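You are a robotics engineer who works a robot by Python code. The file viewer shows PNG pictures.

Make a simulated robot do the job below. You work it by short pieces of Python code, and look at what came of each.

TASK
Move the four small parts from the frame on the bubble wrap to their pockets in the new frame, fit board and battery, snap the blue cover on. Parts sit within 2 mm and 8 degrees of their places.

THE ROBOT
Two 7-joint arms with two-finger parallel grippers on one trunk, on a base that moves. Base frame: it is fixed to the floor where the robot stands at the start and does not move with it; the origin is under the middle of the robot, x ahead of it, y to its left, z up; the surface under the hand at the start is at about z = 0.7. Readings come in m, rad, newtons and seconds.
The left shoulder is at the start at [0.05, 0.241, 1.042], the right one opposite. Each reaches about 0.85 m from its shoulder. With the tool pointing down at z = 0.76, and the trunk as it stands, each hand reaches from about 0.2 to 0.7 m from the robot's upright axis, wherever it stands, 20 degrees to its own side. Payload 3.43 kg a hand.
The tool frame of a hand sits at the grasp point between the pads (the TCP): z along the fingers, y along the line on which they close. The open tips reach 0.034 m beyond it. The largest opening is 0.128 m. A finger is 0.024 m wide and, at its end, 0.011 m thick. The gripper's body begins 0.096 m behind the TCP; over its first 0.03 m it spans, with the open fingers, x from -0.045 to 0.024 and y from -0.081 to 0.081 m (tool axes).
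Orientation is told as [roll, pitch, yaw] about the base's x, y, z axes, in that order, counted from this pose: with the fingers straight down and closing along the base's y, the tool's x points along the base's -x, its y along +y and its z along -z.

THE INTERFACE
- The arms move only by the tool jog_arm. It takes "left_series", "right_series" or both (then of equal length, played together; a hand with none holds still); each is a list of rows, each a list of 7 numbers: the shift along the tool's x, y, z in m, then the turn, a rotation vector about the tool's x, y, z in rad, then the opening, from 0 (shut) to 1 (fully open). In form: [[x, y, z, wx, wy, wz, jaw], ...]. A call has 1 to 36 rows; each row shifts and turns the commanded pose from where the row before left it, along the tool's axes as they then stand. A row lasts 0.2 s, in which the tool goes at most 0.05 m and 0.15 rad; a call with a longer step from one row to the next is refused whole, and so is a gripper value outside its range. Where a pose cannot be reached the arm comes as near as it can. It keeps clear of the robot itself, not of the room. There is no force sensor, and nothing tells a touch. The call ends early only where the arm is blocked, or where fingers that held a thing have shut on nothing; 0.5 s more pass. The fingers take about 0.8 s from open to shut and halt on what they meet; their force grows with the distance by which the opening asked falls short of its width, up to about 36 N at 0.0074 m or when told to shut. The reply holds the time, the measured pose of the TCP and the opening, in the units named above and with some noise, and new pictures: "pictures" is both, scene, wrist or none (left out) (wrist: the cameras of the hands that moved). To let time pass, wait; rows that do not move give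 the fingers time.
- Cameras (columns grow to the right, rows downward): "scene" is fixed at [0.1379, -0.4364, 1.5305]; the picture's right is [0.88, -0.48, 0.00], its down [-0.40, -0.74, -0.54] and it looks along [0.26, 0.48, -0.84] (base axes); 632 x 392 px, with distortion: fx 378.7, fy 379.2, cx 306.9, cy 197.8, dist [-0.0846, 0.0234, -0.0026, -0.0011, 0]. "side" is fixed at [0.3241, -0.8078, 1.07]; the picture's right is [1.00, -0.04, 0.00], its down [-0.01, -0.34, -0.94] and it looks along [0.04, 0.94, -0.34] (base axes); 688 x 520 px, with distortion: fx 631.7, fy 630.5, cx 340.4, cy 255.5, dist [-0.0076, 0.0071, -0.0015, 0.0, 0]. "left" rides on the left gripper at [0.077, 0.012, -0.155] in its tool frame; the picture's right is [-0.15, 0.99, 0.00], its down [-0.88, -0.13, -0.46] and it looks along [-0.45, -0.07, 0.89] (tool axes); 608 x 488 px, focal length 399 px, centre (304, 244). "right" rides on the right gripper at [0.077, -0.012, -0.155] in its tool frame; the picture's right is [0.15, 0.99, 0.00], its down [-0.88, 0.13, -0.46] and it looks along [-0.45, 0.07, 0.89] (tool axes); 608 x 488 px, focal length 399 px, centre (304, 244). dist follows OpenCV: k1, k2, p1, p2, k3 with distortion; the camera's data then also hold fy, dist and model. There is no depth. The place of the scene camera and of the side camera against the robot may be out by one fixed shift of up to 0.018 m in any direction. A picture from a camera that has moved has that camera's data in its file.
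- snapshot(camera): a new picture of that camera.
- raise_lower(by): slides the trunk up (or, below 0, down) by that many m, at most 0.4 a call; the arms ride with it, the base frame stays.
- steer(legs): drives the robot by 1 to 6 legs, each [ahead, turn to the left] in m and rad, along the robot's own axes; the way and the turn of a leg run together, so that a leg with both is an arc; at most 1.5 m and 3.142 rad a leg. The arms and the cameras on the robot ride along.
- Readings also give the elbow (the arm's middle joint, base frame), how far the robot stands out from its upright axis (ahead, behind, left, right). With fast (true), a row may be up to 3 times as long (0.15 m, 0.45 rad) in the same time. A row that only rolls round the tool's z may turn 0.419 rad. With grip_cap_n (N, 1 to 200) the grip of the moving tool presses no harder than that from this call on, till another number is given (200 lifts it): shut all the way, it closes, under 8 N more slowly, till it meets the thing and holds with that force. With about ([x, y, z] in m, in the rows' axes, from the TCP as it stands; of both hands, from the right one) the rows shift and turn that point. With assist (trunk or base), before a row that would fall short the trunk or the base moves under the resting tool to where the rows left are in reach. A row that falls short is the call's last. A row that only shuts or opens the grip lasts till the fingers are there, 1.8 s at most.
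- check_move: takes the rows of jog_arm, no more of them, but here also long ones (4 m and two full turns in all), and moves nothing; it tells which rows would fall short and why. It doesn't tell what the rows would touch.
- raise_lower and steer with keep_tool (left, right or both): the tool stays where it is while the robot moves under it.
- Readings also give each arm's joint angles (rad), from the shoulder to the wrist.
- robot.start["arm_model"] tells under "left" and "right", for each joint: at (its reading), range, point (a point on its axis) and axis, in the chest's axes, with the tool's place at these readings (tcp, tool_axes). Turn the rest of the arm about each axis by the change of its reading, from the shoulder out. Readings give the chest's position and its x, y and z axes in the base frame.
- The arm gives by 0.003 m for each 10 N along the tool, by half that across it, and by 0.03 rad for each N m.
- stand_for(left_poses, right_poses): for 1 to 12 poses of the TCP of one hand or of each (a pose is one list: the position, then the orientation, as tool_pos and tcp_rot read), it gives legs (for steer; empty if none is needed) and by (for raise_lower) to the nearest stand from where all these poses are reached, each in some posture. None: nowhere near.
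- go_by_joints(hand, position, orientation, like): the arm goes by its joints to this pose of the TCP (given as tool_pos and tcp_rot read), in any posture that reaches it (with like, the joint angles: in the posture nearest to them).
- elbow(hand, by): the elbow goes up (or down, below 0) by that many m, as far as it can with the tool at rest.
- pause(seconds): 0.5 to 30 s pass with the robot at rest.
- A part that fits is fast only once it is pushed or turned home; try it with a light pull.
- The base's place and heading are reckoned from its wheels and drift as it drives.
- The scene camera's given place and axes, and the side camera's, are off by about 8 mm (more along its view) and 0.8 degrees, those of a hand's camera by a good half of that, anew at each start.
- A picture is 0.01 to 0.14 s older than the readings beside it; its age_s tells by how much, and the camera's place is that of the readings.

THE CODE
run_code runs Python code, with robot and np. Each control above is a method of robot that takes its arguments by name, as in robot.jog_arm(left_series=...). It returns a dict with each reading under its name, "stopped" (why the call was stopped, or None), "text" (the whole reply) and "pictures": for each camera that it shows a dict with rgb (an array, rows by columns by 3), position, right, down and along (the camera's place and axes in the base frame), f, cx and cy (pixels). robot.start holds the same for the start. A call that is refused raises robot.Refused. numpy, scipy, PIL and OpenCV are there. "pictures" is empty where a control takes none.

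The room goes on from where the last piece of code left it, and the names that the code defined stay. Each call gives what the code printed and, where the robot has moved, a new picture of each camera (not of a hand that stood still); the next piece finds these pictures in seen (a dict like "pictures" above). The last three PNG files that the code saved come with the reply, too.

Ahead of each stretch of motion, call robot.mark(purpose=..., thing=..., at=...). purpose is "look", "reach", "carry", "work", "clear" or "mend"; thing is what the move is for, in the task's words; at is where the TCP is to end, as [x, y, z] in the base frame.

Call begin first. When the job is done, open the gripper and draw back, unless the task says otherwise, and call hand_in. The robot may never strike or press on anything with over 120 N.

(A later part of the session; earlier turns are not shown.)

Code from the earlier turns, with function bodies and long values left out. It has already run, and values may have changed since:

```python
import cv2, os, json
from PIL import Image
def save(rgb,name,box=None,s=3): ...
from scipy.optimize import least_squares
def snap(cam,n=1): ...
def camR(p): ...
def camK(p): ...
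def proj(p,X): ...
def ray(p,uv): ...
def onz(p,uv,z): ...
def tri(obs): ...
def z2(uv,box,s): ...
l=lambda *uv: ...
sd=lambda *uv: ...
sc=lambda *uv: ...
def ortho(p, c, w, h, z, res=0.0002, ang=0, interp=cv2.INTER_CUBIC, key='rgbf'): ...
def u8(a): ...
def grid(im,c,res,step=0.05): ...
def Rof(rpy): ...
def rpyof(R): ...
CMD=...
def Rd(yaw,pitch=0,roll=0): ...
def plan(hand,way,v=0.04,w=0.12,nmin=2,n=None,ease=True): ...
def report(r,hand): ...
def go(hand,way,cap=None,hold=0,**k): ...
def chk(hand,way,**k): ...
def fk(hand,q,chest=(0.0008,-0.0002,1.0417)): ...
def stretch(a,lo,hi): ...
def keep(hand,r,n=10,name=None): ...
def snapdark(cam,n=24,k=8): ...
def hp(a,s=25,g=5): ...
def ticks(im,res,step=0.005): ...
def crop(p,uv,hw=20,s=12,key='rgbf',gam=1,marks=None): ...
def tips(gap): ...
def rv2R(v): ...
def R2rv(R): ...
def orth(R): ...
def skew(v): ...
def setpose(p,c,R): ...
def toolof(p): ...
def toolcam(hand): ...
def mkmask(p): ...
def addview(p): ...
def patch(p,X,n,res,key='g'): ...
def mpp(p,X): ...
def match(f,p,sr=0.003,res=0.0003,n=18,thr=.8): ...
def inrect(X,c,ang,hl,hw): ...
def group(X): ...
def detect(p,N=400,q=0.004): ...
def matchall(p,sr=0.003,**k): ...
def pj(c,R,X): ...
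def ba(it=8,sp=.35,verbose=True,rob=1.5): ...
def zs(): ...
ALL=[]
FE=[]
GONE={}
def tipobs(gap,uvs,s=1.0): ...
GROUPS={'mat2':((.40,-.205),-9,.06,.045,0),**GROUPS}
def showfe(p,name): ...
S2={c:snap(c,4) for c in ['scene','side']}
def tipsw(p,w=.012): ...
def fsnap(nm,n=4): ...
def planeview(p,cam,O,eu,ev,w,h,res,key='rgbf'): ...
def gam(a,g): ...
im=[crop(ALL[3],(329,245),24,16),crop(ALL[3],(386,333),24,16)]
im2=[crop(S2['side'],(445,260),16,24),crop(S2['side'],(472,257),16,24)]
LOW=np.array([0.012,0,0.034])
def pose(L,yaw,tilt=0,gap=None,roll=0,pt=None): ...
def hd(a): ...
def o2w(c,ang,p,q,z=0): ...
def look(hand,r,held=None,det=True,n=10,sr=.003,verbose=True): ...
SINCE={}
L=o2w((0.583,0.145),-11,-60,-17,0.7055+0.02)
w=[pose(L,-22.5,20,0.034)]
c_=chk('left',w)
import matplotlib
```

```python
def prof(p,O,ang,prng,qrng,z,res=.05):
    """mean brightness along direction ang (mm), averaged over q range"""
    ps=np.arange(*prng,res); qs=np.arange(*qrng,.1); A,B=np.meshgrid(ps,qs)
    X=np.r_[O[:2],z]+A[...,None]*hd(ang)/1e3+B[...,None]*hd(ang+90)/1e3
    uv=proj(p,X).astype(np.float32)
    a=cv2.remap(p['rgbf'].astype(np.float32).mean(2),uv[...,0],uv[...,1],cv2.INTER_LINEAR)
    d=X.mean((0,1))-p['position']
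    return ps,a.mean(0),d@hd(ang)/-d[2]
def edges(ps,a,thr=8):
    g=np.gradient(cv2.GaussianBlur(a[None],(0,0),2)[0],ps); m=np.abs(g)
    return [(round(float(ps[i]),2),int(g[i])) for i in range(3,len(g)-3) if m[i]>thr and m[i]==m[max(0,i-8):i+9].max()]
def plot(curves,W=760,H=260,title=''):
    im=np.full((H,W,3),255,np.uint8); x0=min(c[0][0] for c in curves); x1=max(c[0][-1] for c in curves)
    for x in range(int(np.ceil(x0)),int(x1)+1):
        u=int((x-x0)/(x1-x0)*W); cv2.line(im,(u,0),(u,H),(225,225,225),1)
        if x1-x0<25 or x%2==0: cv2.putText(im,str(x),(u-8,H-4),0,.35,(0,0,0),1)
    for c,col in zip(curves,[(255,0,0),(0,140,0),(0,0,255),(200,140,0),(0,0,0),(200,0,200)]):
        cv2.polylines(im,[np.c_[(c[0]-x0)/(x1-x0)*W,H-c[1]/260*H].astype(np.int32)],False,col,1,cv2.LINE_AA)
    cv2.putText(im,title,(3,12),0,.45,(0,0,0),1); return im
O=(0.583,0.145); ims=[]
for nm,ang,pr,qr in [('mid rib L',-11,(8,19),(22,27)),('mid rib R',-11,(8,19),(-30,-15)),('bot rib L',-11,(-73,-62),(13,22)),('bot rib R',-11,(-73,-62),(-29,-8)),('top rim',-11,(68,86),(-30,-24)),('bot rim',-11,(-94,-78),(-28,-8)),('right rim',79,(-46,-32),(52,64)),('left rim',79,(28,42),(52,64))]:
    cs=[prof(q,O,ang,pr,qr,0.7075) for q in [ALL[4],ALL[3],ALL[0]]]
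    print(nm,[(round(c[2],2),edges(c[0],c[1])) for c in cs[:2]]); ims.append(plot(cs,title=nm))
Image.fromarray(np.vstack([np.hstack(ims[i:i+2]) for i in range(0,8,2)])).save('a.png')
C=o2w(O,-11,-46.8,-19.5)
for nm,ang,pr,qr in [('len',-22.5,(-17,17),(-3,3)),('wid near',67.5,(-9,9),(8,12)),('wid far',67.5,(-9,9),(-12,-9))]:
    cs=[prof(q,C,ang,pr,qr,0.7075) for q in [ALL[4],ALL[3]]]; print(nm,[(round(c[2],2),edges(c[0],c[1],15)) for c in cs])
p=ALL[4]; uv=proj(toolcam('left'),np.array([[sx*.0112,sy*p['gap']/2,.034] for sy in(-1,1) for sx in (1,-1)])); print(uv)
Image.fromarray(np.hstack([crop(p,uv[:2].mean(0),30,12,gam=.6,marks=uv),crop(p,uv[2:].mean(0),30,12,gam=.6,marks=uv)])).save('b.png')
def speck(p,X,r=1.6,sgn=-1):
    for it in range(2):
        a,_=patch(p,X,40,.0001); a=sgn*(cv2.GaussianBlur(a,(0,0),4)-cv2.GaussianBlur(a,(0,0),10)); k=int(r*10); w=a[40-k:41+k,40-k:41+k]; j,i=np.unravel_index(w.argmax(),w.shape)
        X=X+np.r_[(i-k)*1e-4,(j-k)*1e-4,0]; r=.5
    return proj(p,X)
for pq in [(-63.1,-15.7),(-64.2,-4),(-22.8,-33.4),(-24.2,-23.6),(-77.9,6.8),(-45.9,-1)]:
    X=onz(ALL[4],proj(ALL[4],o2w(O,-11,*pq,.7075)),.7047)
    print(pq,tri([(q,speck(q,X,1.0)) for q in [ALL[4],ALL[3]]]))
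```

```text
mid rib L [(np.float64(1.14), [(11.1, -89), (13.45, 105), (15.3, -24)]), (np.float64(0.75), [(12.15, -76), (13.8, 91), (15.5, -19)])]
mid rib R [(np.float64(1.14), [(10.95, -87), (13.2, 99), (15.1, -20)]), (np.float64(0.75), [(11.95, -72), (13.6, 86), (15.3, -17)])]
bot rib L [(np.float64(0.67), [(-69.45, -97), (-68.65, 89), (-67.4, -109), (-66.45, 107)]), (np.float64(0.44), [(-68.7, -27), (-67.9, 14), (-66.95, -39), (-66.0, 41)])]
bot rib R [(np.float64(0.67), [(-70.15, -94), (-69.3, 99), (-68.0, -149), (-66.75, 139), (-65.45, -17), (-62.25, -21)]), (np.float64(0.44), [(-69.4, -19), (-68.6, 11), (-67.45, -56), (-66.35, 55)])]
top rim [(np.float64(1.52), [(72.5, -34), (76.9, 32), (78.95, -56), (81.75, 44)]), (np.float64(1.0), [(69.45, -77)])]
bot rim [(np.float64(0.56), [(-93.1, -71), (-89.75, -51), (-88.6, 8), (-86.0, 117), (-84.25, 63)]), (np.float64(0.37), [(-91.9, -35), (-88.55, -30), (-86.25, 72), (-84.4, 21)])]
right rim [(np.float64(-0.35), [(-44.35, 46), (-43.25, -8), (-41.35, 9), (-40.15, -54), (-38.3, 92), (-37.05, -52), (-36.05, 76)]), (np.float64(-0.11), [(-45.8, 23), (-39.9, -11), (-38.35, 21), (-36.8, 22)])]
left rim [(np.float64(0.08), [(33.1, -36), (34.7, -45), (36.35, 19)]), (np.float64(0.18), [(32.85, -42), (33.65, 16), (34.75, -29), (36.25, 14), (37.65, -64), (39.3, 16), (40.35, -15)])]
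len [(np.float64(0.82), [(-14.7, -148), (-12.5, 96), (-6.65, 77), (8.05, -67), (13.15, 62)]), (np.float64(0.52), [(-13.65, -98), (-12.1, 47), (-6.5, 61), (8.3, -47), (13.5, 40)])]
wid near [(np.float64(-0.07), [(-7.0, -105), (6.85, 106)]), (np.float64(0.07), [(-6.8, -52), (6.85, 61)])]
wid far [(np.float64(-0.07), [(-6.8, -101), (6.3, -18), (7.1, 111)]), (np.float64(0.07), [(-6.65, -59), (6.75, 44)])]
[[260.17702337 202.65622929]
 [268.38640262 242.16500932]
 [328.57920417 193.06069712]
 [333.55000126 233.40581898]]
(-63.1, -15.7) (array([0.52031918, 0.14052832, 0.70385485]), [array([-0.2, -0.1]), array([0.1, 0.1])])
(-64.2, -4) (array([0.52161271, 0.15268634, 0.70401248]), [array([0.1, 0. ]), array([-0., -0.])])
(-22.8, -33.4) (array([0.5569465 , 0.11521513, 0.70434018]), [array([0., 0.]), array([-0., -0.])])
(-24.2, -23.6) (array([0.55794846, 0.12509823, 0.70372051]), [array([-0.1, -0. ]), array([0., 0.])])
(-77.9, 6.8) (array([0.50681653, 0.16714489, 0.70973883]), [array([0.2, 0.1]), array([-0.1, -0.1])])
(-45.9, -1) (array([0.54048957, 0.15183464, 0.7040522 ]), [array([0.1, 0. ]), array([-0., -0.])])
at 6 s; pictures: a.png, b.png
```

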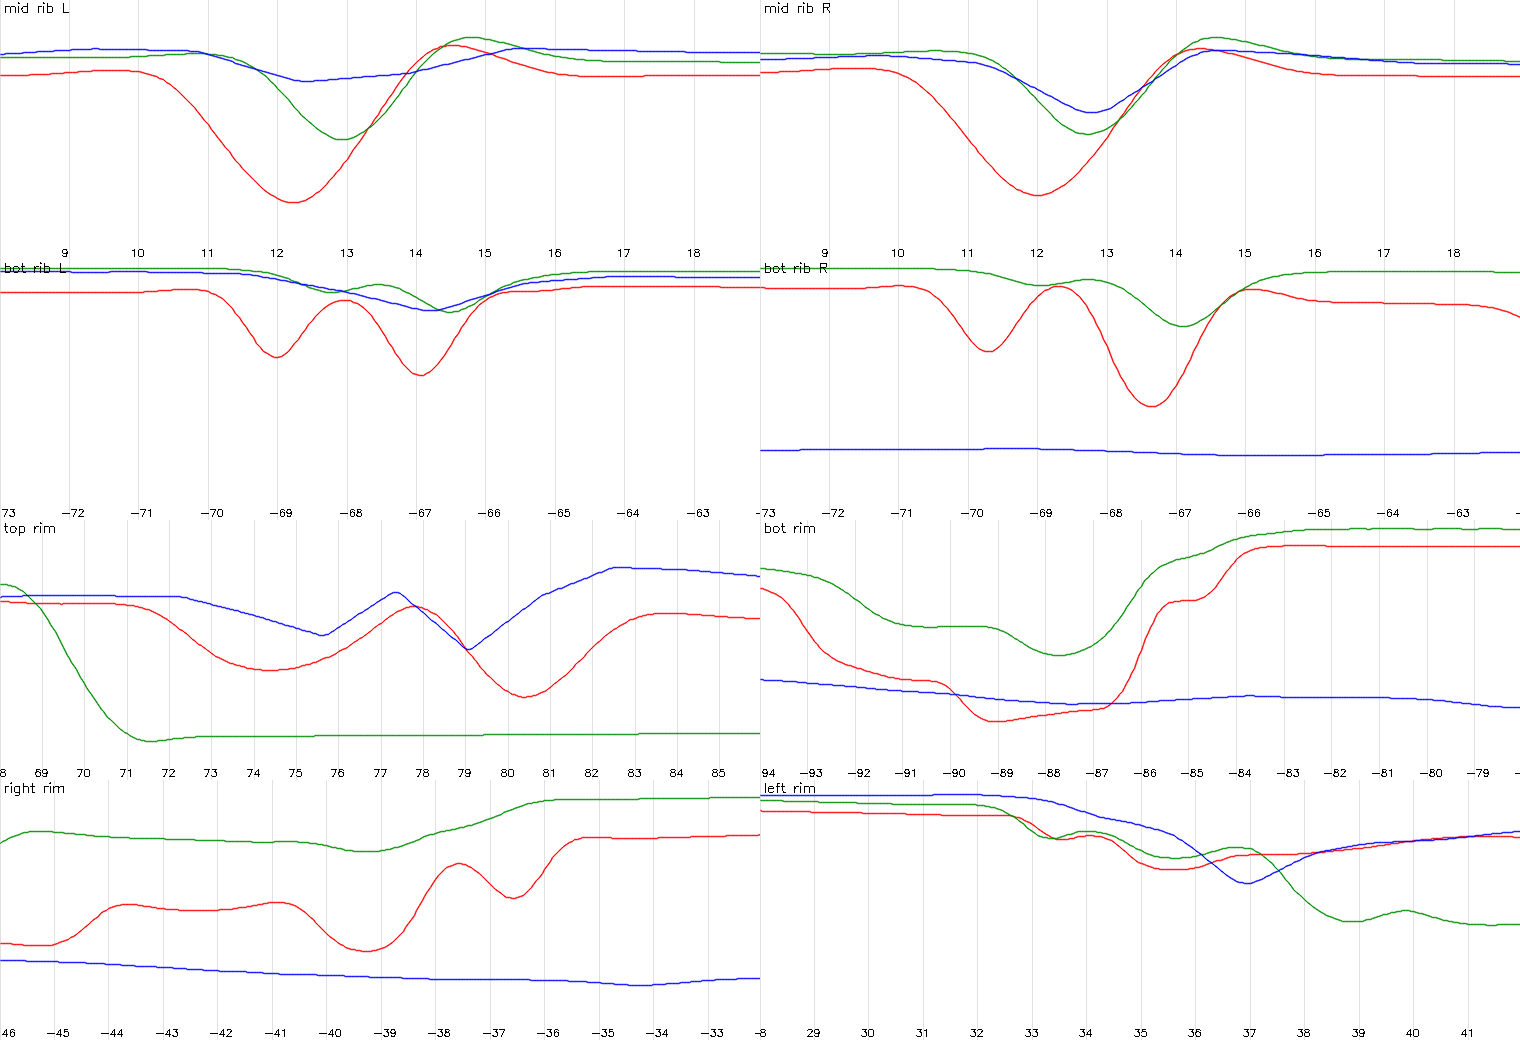

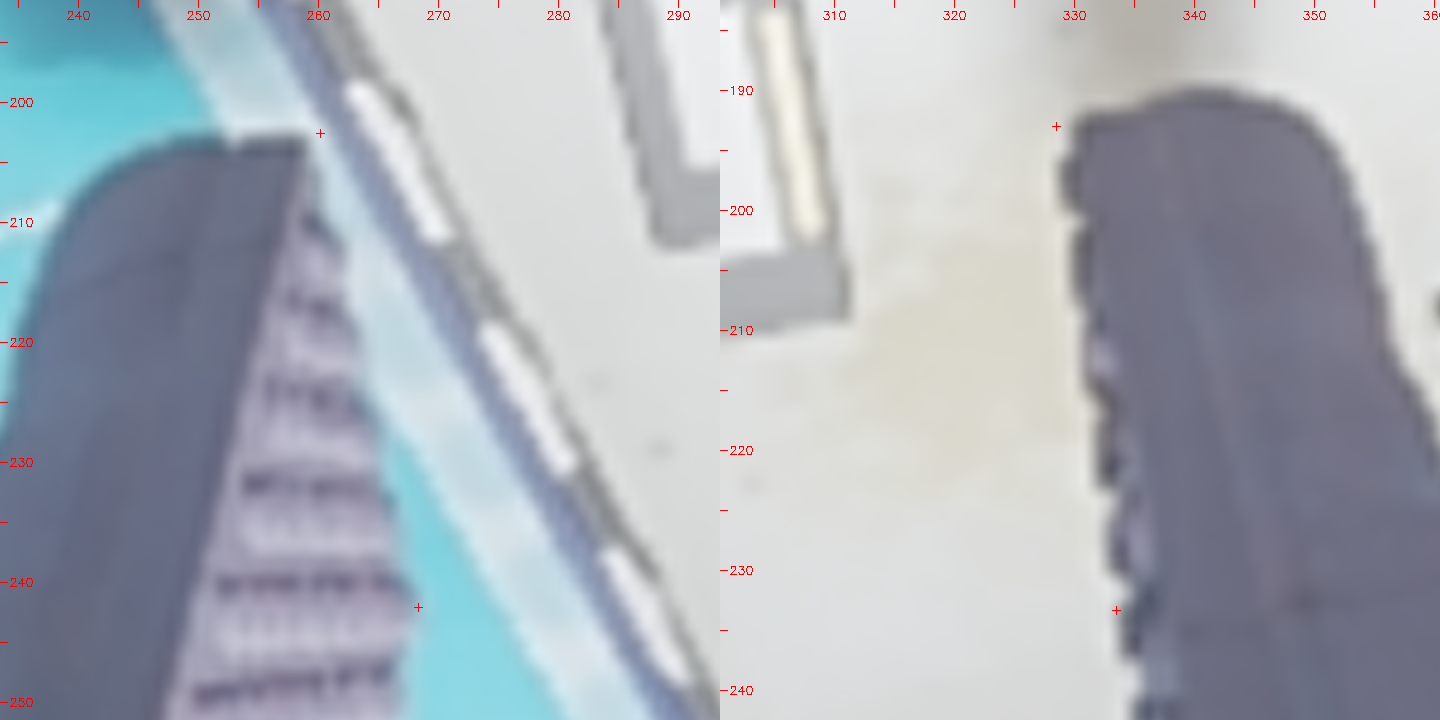

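```python
def tipobs(gap,uvs,s=1.0,dl=.0008): return [([sx*.0112,sy*(gap/2+(dl if sx>0 else dl*.5)),.034],np.array(uv),s*(1 if sx>0 else 2)) for (sx,sy),uv in zip([(1,-1),(-1,-1),(1,1),(-1,1)],uvs) if uv is not None]
TIPOBS={'left':tipobs(.1279,[(169.6,215.6),(181.5,255.5),(424.2,178.7),(423.6,222)])+tipobs(.1097,[(187.2,212.5),(199.3,252),(404.7,181.6),(405.3,223.5)])+tipobs(.0345,[(259.3,202.6),(268.2,242.5),(330,191.6),None]),
        'right':tipobs(.128,[(187.8,167),(188.3,210),(435.2,201.8),(423.4,239.5)])}
ba(6); zs()
S3=fsnap('side',8)
p=ALL[4]; t,R=toolof(p); print(t+R@LOW)
sp=[]
for pq in [(-63.1,-15.7),(-64.2,-4),(-22.8,-33.4),(-24.2,-23.6),(-45.9,-1)]:
    pass
SPK=[]
for X in [(0.52031918, 0.14052832),(0.52161271, 0.15268634),(0.5569465 , 0.11521513),(0.55794846, 0.12509823),(0.54048957, 0.15183464)]:
    X=np.r_[X,0.704]+[-0.001,0.0003,0.002]
    ob=[(q,speck(q,X,1.2)) for q in [ALL[4],ALL[3]]]; X,e=tri(ob); print(X,e); SPK.append(ob)
sq=[]
for uv4,uv3 in [((286.9,185.2),(322.4,236.3)),((302.9,183),(334.6,236.3)),((306.6,203.6),(334.6,254.3)),((291.2,206.3),(322.4,254.3)),((369.4,213.4),(381,270))]:
    X,e=tri([(ALL[4],uv4),(ALL[3],uv3)]); print(X,e); sq.append(X)
uv=proj(S3,tipsw(p)); print(uv)
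Image.fromarray(crop(S3,(447,252),30,24,marks=np.r_[uv,proj(S3,sq)])).save('a.png')
```

```text
feat 210 obs 472 med px 0.079 p90 0.26
left mount mm [ 2.9   1.38 -0.31] mrad [-9.9  2.3 -3.5] sd [0.46 0.44 0.6  1.9  2.38 1.57]
right mount mm [-0.72 -4.71 -7.03] mrad [-7.3 -0.1  1.7] sd [0.64 0.56 0.72 1.95 2.38 1.56]
mat2 20 [0.7    0.7    0.7001 0.7002 0.7003]
new 26 [0.7053 0.7059 0.7062 0.7082 0.7089]
board 9 [0.703  0.703  0.7042 0.705  0.7064]
bat 41 [0.7046 0.7052 0.7059 0.7062 0.7064]
old 16 [0.7021 0.7068 0.708  0.7091 0.7093]
cover 5 [0.7143 0.7145 0.7148 0.7155 0.7162]
box 48 [0.7112 0.7119 0.7131 0.7136 0.7144]
mat 45 [0.7009 0.7017 0.7019 0.7025 0.7035]
[0.52181669 0.13932051 0.7248606 ]
[0.51952354 0.14080412 0.70543664] [array([-0.1, -0. ]), array([0.1, 0. ])]
[0.5208307  0.15295526 0.70551239] [array([0., 0.]), array([-0., -0.])]
[0.55635594 0.11544059 0.70563935] [array([0., 0.]), array([-0., -0.])]
[0.55719294 0.1253741  0.70524556] [array([-0., -0.]), array([0., 0.])]
[0.53972789 0.15210798 0.70554904] [array([-0., -0.]), array([0., 0.])]
[0.52511623 0.13329001 0.70837509] [array([-0.4, -0.2]), array([0.3, 0.2])]
[0.52847801 0.1414291  0.70851866] [array([-0.3, -0.1]), array([0.2, 0.1])]
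[0.54212325 0.13604323 0.70883977] [array([-0.1, -0. ]), array([0., 0.])]
[0.53823457 0.12796519 0.70974477] [array([-0.4, -0.2]), array([0.3, 0.2])]
[0.56822165 0.16351845 0.70950966] [array([0.1, 0. ]), array([-0.1, -0. ])]
[[435.683292   252.61637295]
 [434.21673178 254.80257209]
 [450.03052049 249.38594775]
 [448.68993962 251.56277369]
 [440.1051501  246.02430995]
 [441.46101876 244.00287256]
 [454.07091618 242.82475875]
 [455.30933089 240.8135736 ]]
at 6 s; pictures: a.png
```

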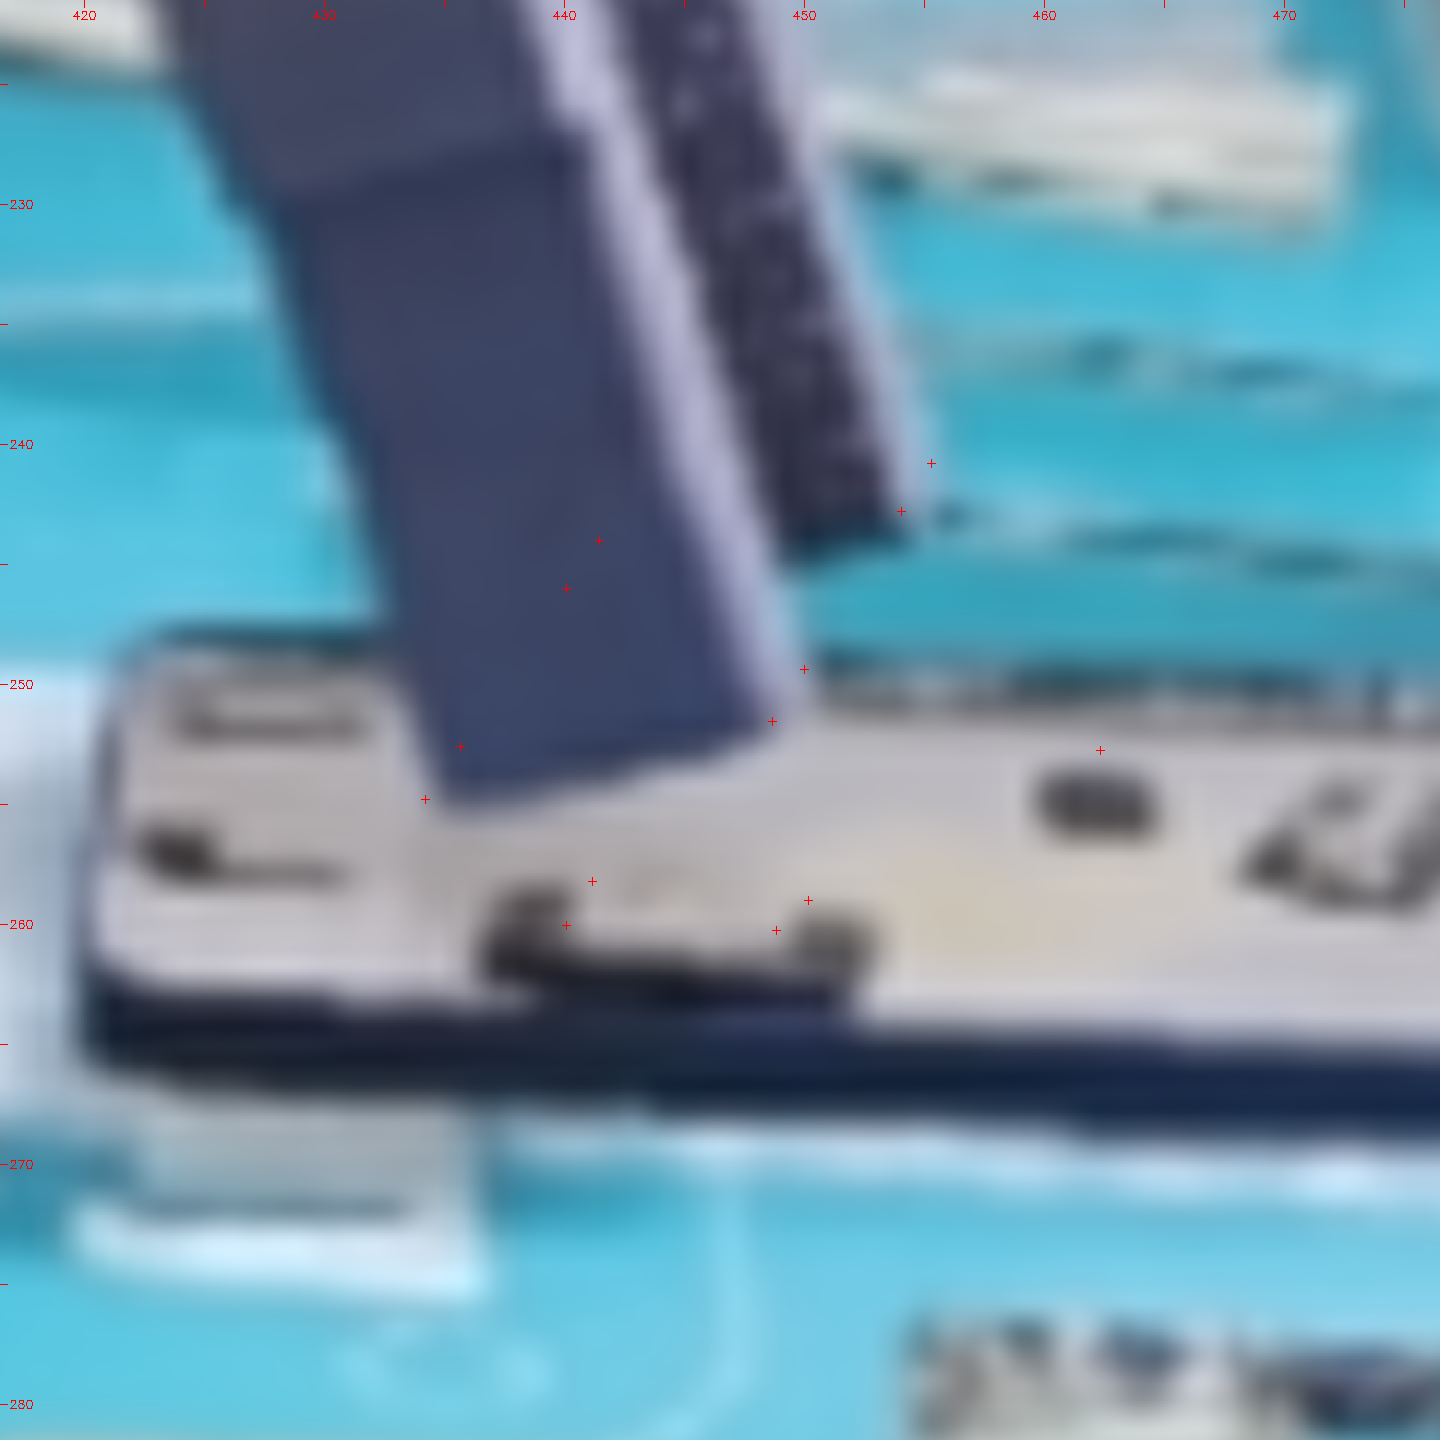

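```python
def edge1(p,C,ang,x0,qr,z,sign,w=1.5):
    ps,a,tn=prof(p,C,ang,(x0-w-1,x0+w+1),qr,z); g=sign*np.gradient(cv2.GaussianBlur(a[None],(0,0),4)[0],ps)
    g[np.abs(ps-x0)>w]=-1e9; i=g.argmax(); return ps[i],g[i]
def fitrect(p,C,ang,Lx,Wy,z,sides,w=1.5,n=5,free=True,show=True,frac=.8):
    """sides: dict side(0:+p,1:+q,2:-p,3:-q)->sign of outward brightness change, or (sign,(t0,t1),z)"""
    C=np.r_[C[:2],z]
    for it in range(3):
        A=[];b=[]
        for s,v in sides.items():
            sg,rng,zz=(tuple(v)+(z,))[:3] if isinstance(v,tuple) else (v,None,z)
            h,l=(Lx/2,Wy/2) if s%2==0 else (Wy/2,Lx/2); e=np.linspace(*(rng or(-l*frac,l*frac)),n+1)
            for i in range(n):
                x,g=edge1(p,C,ang+90*s,h,(e[i],e[i+1]),zz,sg,w if it==0 else min(w,1.0))
                if g<8: continue
                A.append([np.cos(s*np.pi/2),np.sin(s*np.pi/2),-(e[i]+e[i+1])/2,.5*(s%2==0),.5*(s%2)]); b.append(x-h)
        A=np.array(A);b=np.array(b); reg=np.diag([1e-3,1e-3,1e-3]+[.02 if free else 100]*2)
        x=least_squares(lambda x:np.r_[A@x-b,reg@x],np.zeros(5),loss='soft_l1',f_scale=.12).x
        C=o2w(C,ang,x[0],x[1],z); ang+=np.degrees(x[2]); Lx+=x[3]; Wy+=x[4]
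    if show: print('rect',C.round(5),'ang %.2f L %.2f W %.2f'%(ang,Lx,Wy),'res %.2f'%np.std(A@x-b),len(b))
    return C,ang,Lx,Wy
for q in [ALL[3],ALL[4]]:
    SP=fitrect(q,o2w(O,-11,-47.2,-19.3),-22.5,26,13.3,.7085,{0:1,1:1,2:(1,None,.7055),3:1})
OLD=fitrect(ALL[4],o2w(O,-11,-3.7,-1.8),-11,163,72.6,.709,{0:(-1,(-28,-22)),1:-1,2:(-1,(5,25)),3:-1},n=8)
def w2o(X,C,ang): d=(np.asarray(X)-np.r_[C[:2],0])*1e3; return np.stack([d@hd(ang),d@hd(ang+90),d[...,2]],-1)
def rect(C,ang,Lx,Wy,z=None): return np.array([o2w(C,ang,a*Lx/2,b*Wy/2,C[2] if z is None else z) for a,b in[(1,1),(1,-1),(-1,-1),(-1,1)]])
print(w2o(rect(*SP),*OLD[:2]).round(2))
for pr in [(-60,-50),(-40,-30)]: print(edges(*prof(ALL[4],OLD[0],OLD[1]-90,(32,40),pr,.709)[:2]))
def fingerpts(t,R,gap,th=.011):
    xs=np.linspace(-.012,.012,49); ys=np.linspace(0,th,12)
    return t+np.array([[x,s*(gap/2+y),.034] for s in(-1,1) for x in xs for y in ys])@R.T
for tilt in [15,20,25]:
  for s0 in [-2,0,2,4]:
    L=o2w(SP[0],SP[1],-13+s0,2.5,.7055+.0002); t,R,_=pose(L,SP[1],tilt); F=w2o(fingerpts(t,R,.020),*OLD[:2]); k=F[:,2]<709.0
    print(tilt,s0,'min Q below rim',F[k,1].min().round(2),'min P',F[F[:,2]<708,0].min().round(1))
```

```text
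rect [0.53347 0.13485 0.7085 ] ang -22.20 L 25.84 W 13.93 res 0.13 20
rect [0.5333  0.13476 0.7085 ] ang -21.70 L 25.66 W 14.05 res 0.06 20
rect [0.57848 0.14379 0.709  ] ang -11.38 L 164.91 W 73.26 res 0.09 32
[[-28.63 -13.15 708.5 ]
 [-31.15 -26.97 708.5 ]
 [-56.4  -22.38 708.5 ]
 [-53.88  -8.55 708.5 ]]
[(34.25, -77), (35.25, 63), (36.55, -105), (38.4, 51), (39.6, -10)]
[(34.35, -69), (35.4, 38), (36.45, -56), (38.4, 71), (39.75, -9)]
15 -2 min Q below rim -35.44 min P -60.6
15 0 min Q below rim -35.8 min P -58.6
15 2 min Q below rim -36.16 min P -56.6
15 4 min Q below rim -36.52 min P -54.7
20 -2 min Q below rim -34.88 min P -60.6
20 0 min Q below rim -35.24 min P -58.6
20 2 min Q below rim -35.59 min P -56.6
20 4 min Q below rim -35.95 min P -54.7
25 -2 min Q below rim -34.5 min P -60.6
25 0 min Q below rim -34.85 min P -58.6
25 2 min Q below rim -35.21 min P -56.6
25 4 min Q below rim -35.57 min P -54.7
at 6 s; pictures: none, as the robot has not moved
```

```python
OFF={'left':[np.zeros(3),np.eye(3)],'right':[np.zeros(3),np.eye(3)]}
def setoff(p,pt=LOW):
    t,R=toolof(p); c=p['cmd']; OFF[p['hand']]=[(t+R@pt)-(c[0]+c[1]@pt),R@c[1].T]; print('offset mm',(OFF[p['hand']][0]*1e3).round(2),'deg',np.degrees(R2rv(OFF[p['hand']][1])).round(2))
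def cpose(L,yaw,tilt=0,gap=None,roll=0,pt=None,hand='left'):
    R=OFF[hand][1].T@Rd(yaw,-tilt,roll); return (np.array(L)-OFF[hand][0]-R@(LOW if pt is None else np.array(pt)),R,gap)
def rel(p,C,ang,pt=LOW):
    t,R=toolof(p); a=np.degrees(rpyof(R)); print('LOW rel',w2o(t+R@pt,C,ang).round(2),'dyaw %.2f'%((a[2]-ang+180)%360-180),'roll %.2f tilt %.2f'%(a[0],-a[1]))
setoff(ALL[4]); SP=(np.array([.53338,.1348,.7085]),-21.9,26,13.9)
r=go('left',[cpose(o2w(SP[0],SP[1],-16,3.5,.7100),SP[1],22,.022)],n=4,hold=1); p=look('left',r); rel(p,*SP[:2]); setoff(p)
save(p['rgb'],'a.png',(230,140,370,250),10)
```

```text
offset mm [ 0.96 -0.44 -0.64] deg [0.05 0.02 0.01]
left t 7.6 stopped None pos [0.5181 0.1459 0.7476] err mm [0.7 0.8 0.9] rot [ -0.29 -22.23 -21.89] gap 0.0213 q [1.473, 0.75, -1.689, 1.857, 1.168, -1.133, 0.822] elbow [0.2861, 0.4375, 1.0181] chest [0.0003, 0.0007, 1.0413]
view 3 cam in tool [  77.01   11.79 -155.12]
feat 251 obs 613 med px 0.086 p90 0.31
left mount mm [ 3.07  1.22 -0.3 ] mrad [-10.7   1.5  -3.4] sd [0.42 0.4  0.58 1.74 2.18 1.55]
right mount mm [-0.74 -4.72 -7.08] mrad [-7.6  0.1  1.9] sd [0.62 0.56 0.71 1.92 2.29 1.54]
id 5 matches 76 74 tool [0.518  0.1459 0.7473] -cmd [0.65 0.8  0.65] -meas [-0.1  -0.08 -0.16] rpy [ -0.3  -22.22 -21.84] LOW [0.5196 0.1451 0.7113]
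LOW rel [-16.64   4.39 711.3 ] dyaw 0.06 roll -0.30 tilt 22.22
offset mm [0.7  0.62 0.66] deg [-0.29 -0.08 -0.05]
at 8 s; pictures: scene, left, side, a.png
```

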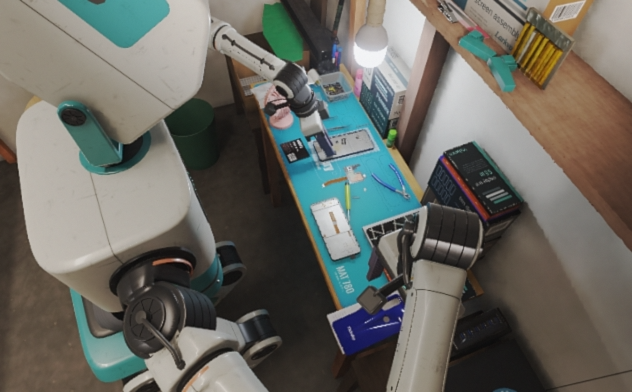

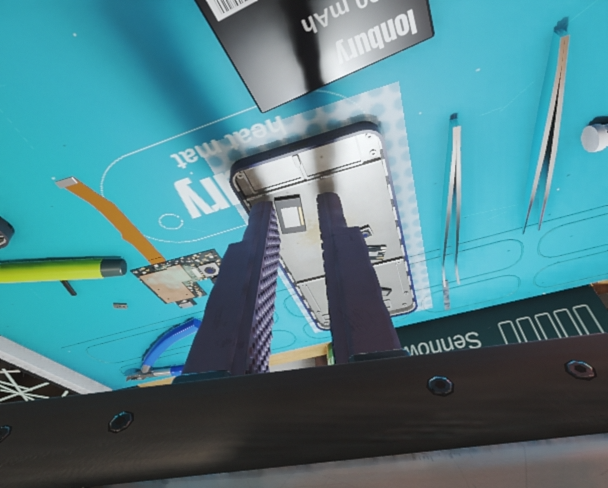

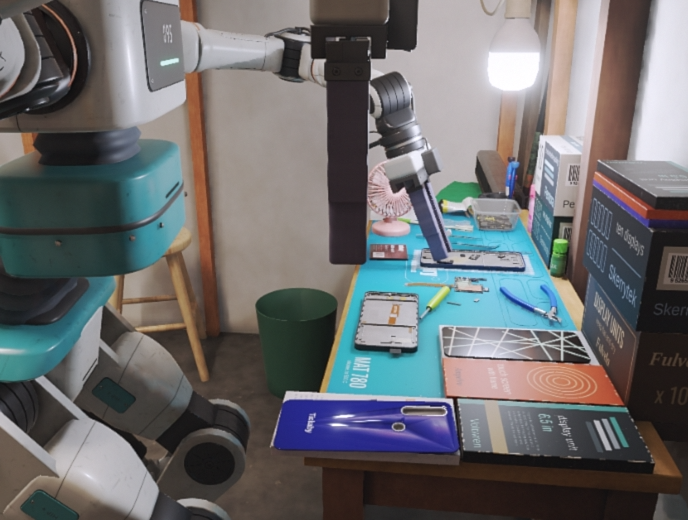

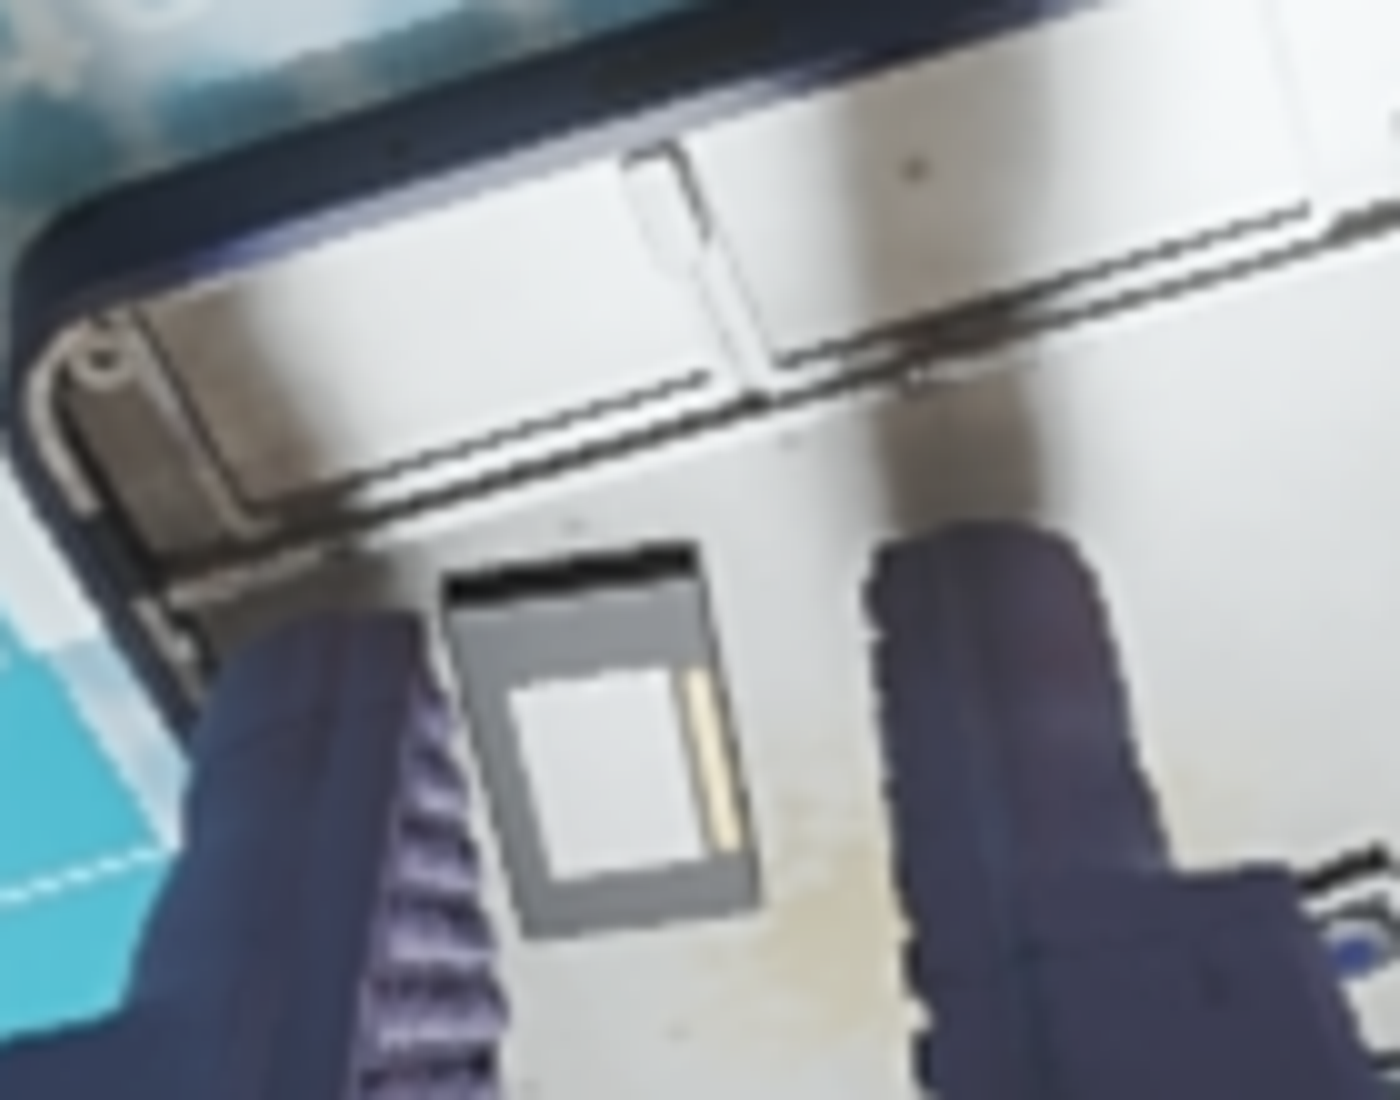

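```python
r=go('left',[cpose(o2w(SP[0],SP[1],-16,3.1,.7078),SP[1],22)],n=2); p=look('left',r,det=False,verbose=False); rel(p,*SP[:2]); setoff(p)
fitrect(p,*SP,.7085,{0:1,1:1,2:(1,None,.7055)})
save(p['rgb'],'a.png',(230,140,370,250),8)
```

```text
left t 8.4 stopped None pos [0.5183 0.1431 0.7442] err mm [ 0.8 -0.3  1. ] rot [  0.29 -21.6  -22.12] gap 0.0213 q [1.468, 0.735, -1.695, 1.848, 1.161, -1.141, 0.829] elbow [0.2927, 0.4355, 1.012] chest [0.0003, 0.0007, 1.0413]
view 4 cam in tool [  79.17   10.77 -153.8 ]
id 6 matches 92 90 tool [0.5178 0.1436 0.7433] -cmd [0.22 0.15 0.11] -meas [0.22 0.61 0.09] rpy [  0.27 -21.74 -22.08] LOW [0.5192 0.1432 0.7072]
LOW rel [-16.32   2.5  707.25] dyaw -0.18 roll 0.27 tilt 21.74
offset mm [0.18 0.18 0.1 ] deg [ 0.04  0.06 -0.12]
rect [0.53321 0.13411 0.7085 ] ang -21.66 L 25.72 W 13.90 res 0.07 15
at 8 s; pictures: scene, left, side, a.png
```

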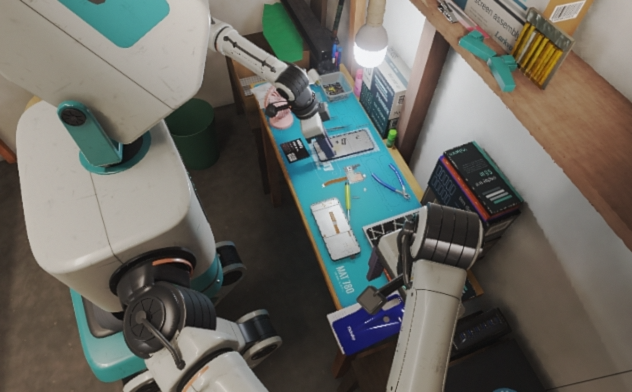

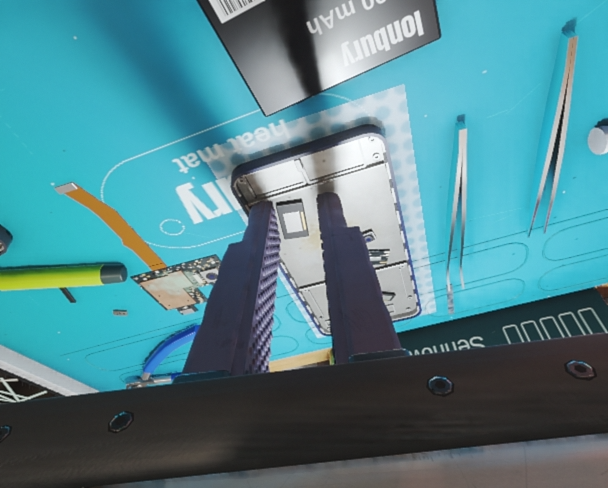

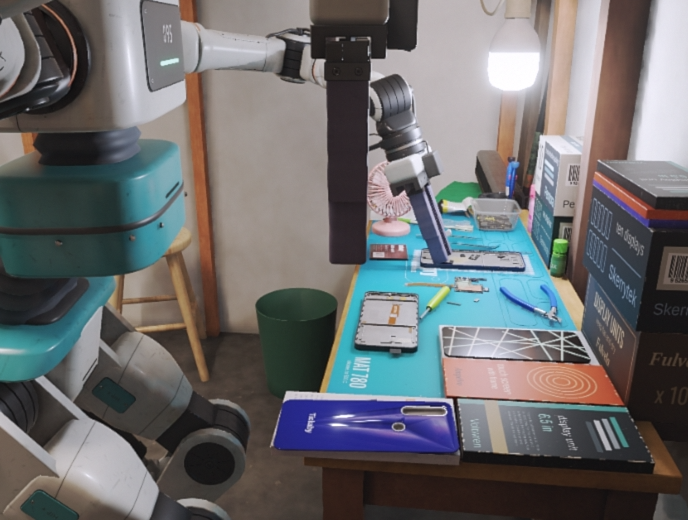

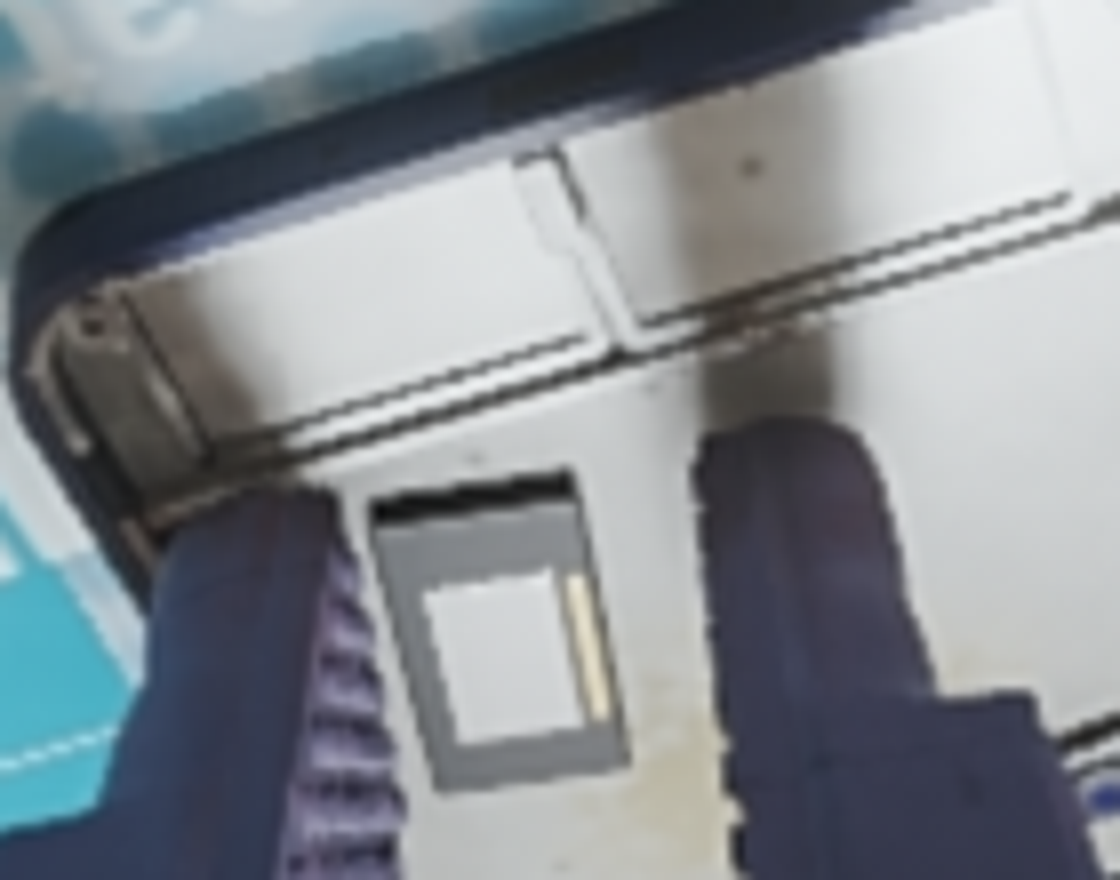

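```python
def resid(p):
    for g in GROUPS:
        e=np.array([(onz(p,f['obs'][p['id']],f['X'][2])-f['X'])[:2] for f in FE if f['grp']==g and p['id'] in f['obs'] and len(f['obs'])>2])
        if len(e): print(' ',g,len(e),(np.median(e,0)*1e3).round(2),(e.std(0)*1e3).round(2),end=';')
    print()
for q in ALL[3:]:
    resid(q); fitrect(q,*SP,.7085,{0:1,1:1,2:(1,None,.7055)})
    print(fitrect(q,*OLD,.709,{1:(-1,(10,65)),2:(-1,(5,25))},n=8,free=False,show=False)[:2],q['age_s'])
showfe(ALL[6],'a.png')
```

```text
new 3 [-0.   -0.05] [0.05 0.04];  board 4 [-0.02 -0.01] [0.05 0.02];  bat 23 [-0.01  0.02] [0.12 0.11];  old 9 [0.01 0.05] [0.17 0.16];  mat 31 [0.03 0.02] [0.17 0.23];
rect [0.53349 0.13475 0.7085 ] ang -23.03 L 25.86 W 13.90 res 0.12 15
(array([0.57824437, 0.1436559 , 0.709     ]), np.float64(-11.41326498516308)) 0.021
  board 6 [-0.02 -0.01] [0.08 0.06];  bat 4 [ 0.01 -0.02] [0.01 0.01];  old 15 [0.   0.03] [0.04 0.06];  mat 59 [-0. -0.] [0.1  0.15];
rect [0.53336 0.13468 0.7085 ] ang -21.78 L 25.67 W 13.90 res 0.07 15
(array([0.57844606, 0.14364917, 0.709     ]), np.float64(-11.249369036188233)) 0.036
  board 7 [ 0.01 -0.  ] [0.04 0.02];  bat 9 [-0.01 -0.02] [0.06 0.03];  old 14 [0.04 0.03] [0.12 0.12];  mat 57 [-0.01 -0.01] [0.08 0.19];
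rect [0.5334  0.13472 0.7085 ] ang -21.57 L 25.69 W 13.90 res 0.09 15
(array([0.57864521, 0.1436808 , 0.709     ]), np.float64(-11.1991474987101)) 0.05
  board 7 [0.01 0.  ] [0.04 0.03];  bat 10 [0.02 0.01] [0.02 0.01];  old 15 [-0.2  -0.34] [0.24 0.53];  mat 54 [0.   0.02] [0.11 0.17];
rect [0.53321 0.13411 0.7085 ] ang -21.66 L 25.72 W 13.90 res 0.07 15
(array([0.5784076 , 0.14328181, 0.709     ]), np.float64(-10.9595357870415)) 0.049
at 8 s; pictures: a.png
```

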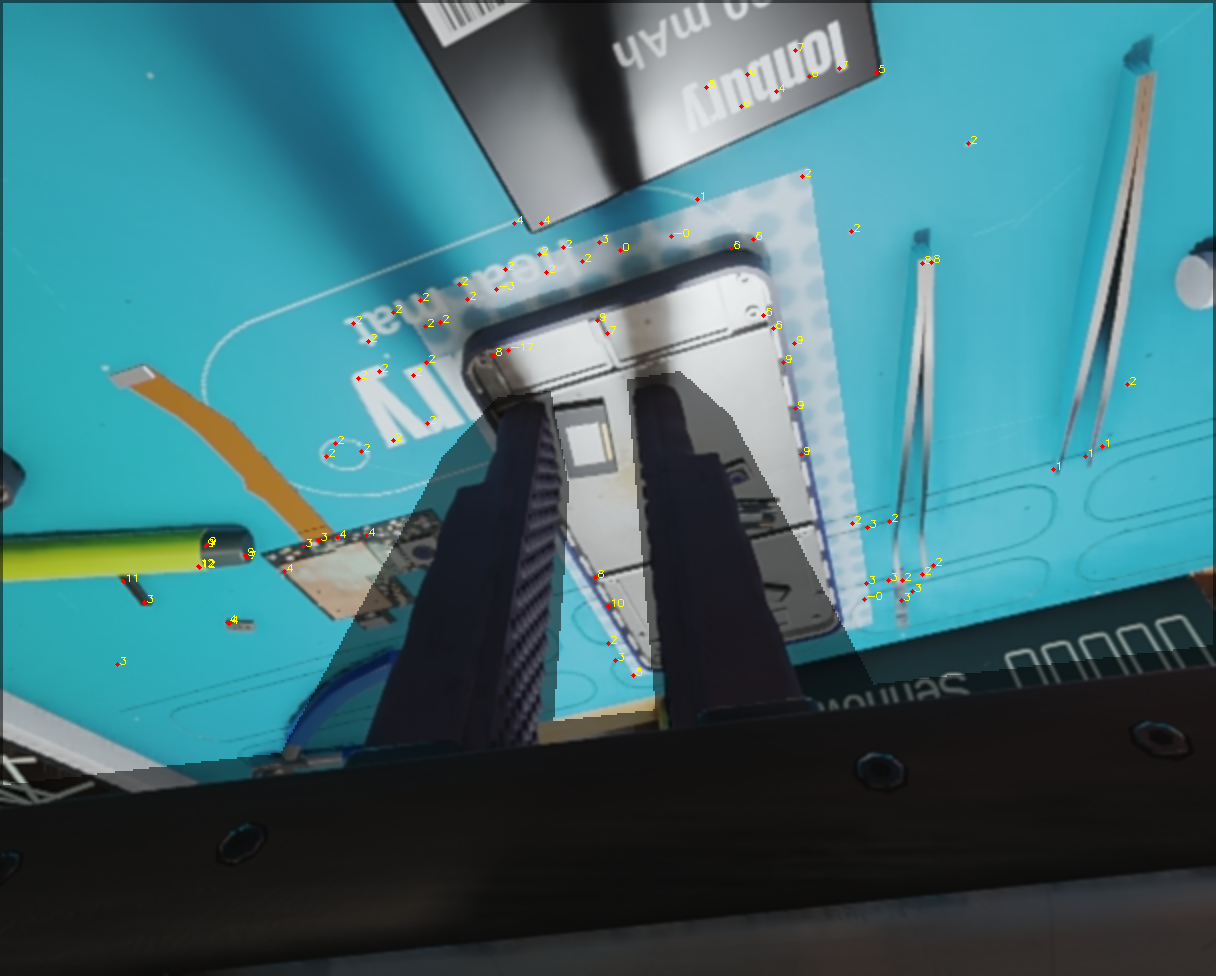

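```python
GONE['old']=6
for f in FE:
    if f['grp']=='old': f['obs'].pop(6,None)
ba(3,verbose=False); setoff(ALL[6]); rel(ALL[6],*SP[:2])
r=go('left',[cpose(o2w(SP[0],SP[1],-16,2.6,.7065),SP[1],22),cpose(o2w(SP[0],SP[1],-14,3.6,.7059),SP[1],22)],n=3); p=look('left',r,det=False,verbose=False); rel(p,*SP[:2]); setoff(p)
fitrect(p,*SP,.7085,{0:1,1:1,2:(1,None,.7055)})
print(fitrect(p,*OLD,.709,{1:(-1,(10,65)),2:(-1,(5,25))},n=8,free=False,show=False)[:2])
save(p['rgb'],'a.png',(230,140,370,250),8)
```

```text
offset mm [0.18 0.15 0.08] deg [ 0.04  0.05 -0.12]
LOW rel [-16.3    2.48 707.22] dyaw -0.18 roll 0.28 tilt 21.75
left t 9.3 stopped None pos [0.5201 0.1443 0.7419] err mm [0.1 0.5 0.1] rot [ -0.17 -22.12 -21.83] gap 0.0213 q [1.463, 0.738, -1.691, 1.841, 1.159, -1.129, 0.822] elbow [0.2931, 0.4351, 1.0145] chest [0.0, 0.0007, 1.0413]
view 5 cam in tool [  76.46   10.65 -155.35]
id 7 matches 76 74 tool [0.5201 0.1437 0.7421] -cmd [ 0.06 -0.1   0.27] -meas [ 0.01 -0.07  0.18] rpy [ -0.09 -22.05 -21.94] LOW [0.5216 0.1431 0.7061]
LOW rel [-14.03   3.28 706.1 ] dyaw -0.04 roll -0.09 tilt 22.05
offset mm [ 0.04 -0.14  0.27] deg [-0.05  0.03 -0.19]
rect [0.53483 0.13396 0.7085 ] ang -22.15 L 25.70 W 13.90 res 0.05 15
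(array([0.57991183, 0.14300035, 0.709     ]), np.float64(-10.836774611848062))
at 9 s; pictures: scene, side, a.png
```

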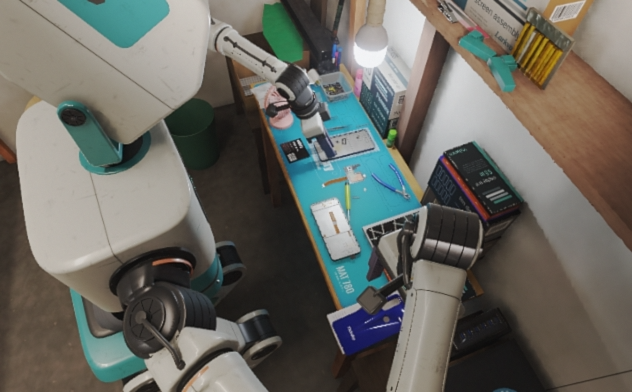

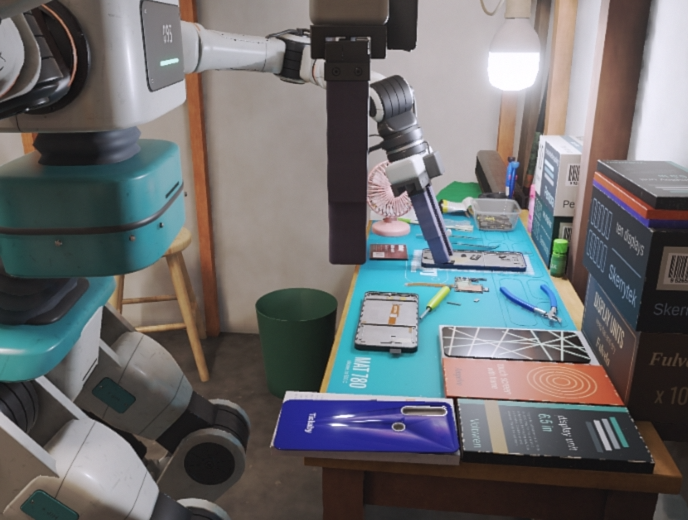

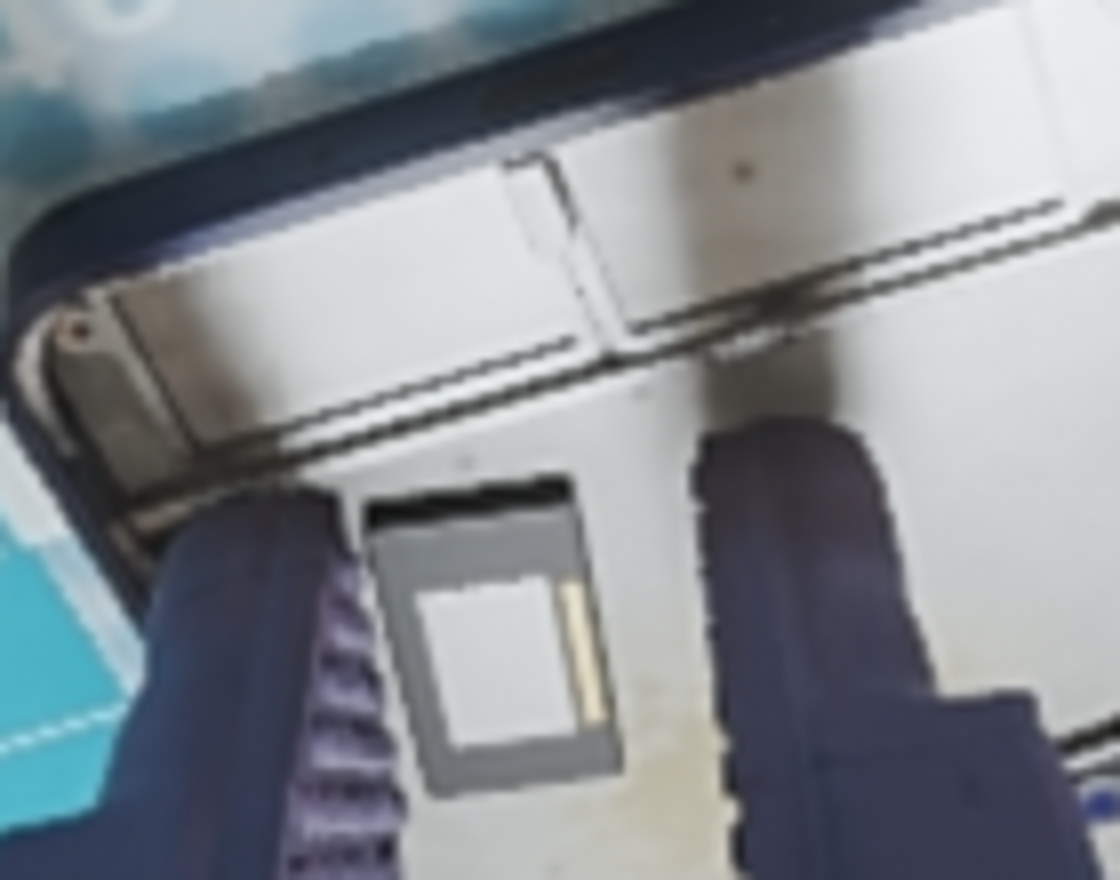

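```python
SP=(np.array([.53483,.13396,.7085]),-22.15,25.8,13.9)
r=go('left',[cpose(o2w(SP[0],SP[1],-14.7,4.3,.7063),SP[1],22),cpose(o2w(SP[0],SP[1],-0.5,9.8,.7063),SP[1],15)],n=7); p=look('left',r,det=False,verbose=False); rel(p,*SP[:2]); setoff(p)
print(fitrect(p,o2w(OLD[0],-11,1.5,-.5),*OLD[1:],.709,{1:(-1,(10,65)),2:(-1,(5,25))},n=8,free=False,show=False)[:2])
save(p['rgb'],'a.png',(230,140,370,250),8)
Image.fromarray(ticks(ortho(p,SP[0],.07,.07,.7085,.0001,np.radians(SP[1])),.0001)).save('b.png')
```

```text
left t 11.3 stopped None pos [0.5407 0.1412 0.7429] err mm [ 0.1 -1.1  0.9] rot [ -0.34 -15.13 -22.  ] gap 0.0213 q [1.497, 0.628, -1.693, 1.639, 1.337, -1.199, 0.679] elbow [0.3136, 0.4076, 1.0204] chest [0.0003, 0.0007, 1.0418]
view 6 cam in tool [  77.41   12.35 -155.46]
id 8 matches 70 69 tool [0.5402 0.1415 0.7428] -cmd [-0.41 -0.82  0.81] -meas [-0.47 -0.31 -0.09] rpy [ -0.23 -15.08 -21.94] LOW [0.5376 0.1424 0.7068]
LOW rel [-6.1000e-01  8.8200e+00  7.0684e+02] dyaw 0.21 roll -0.23 tilt 15.08
offset mm [-0.43 -1.    0.81] deg [-0.29  0.04 -0.04]
(array([0.57908714, 0.143194  , 0.709     ]), np.float64(-10.790070246111208))
at 11 s; pictures: scene, left, side, a.png, b.png
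```

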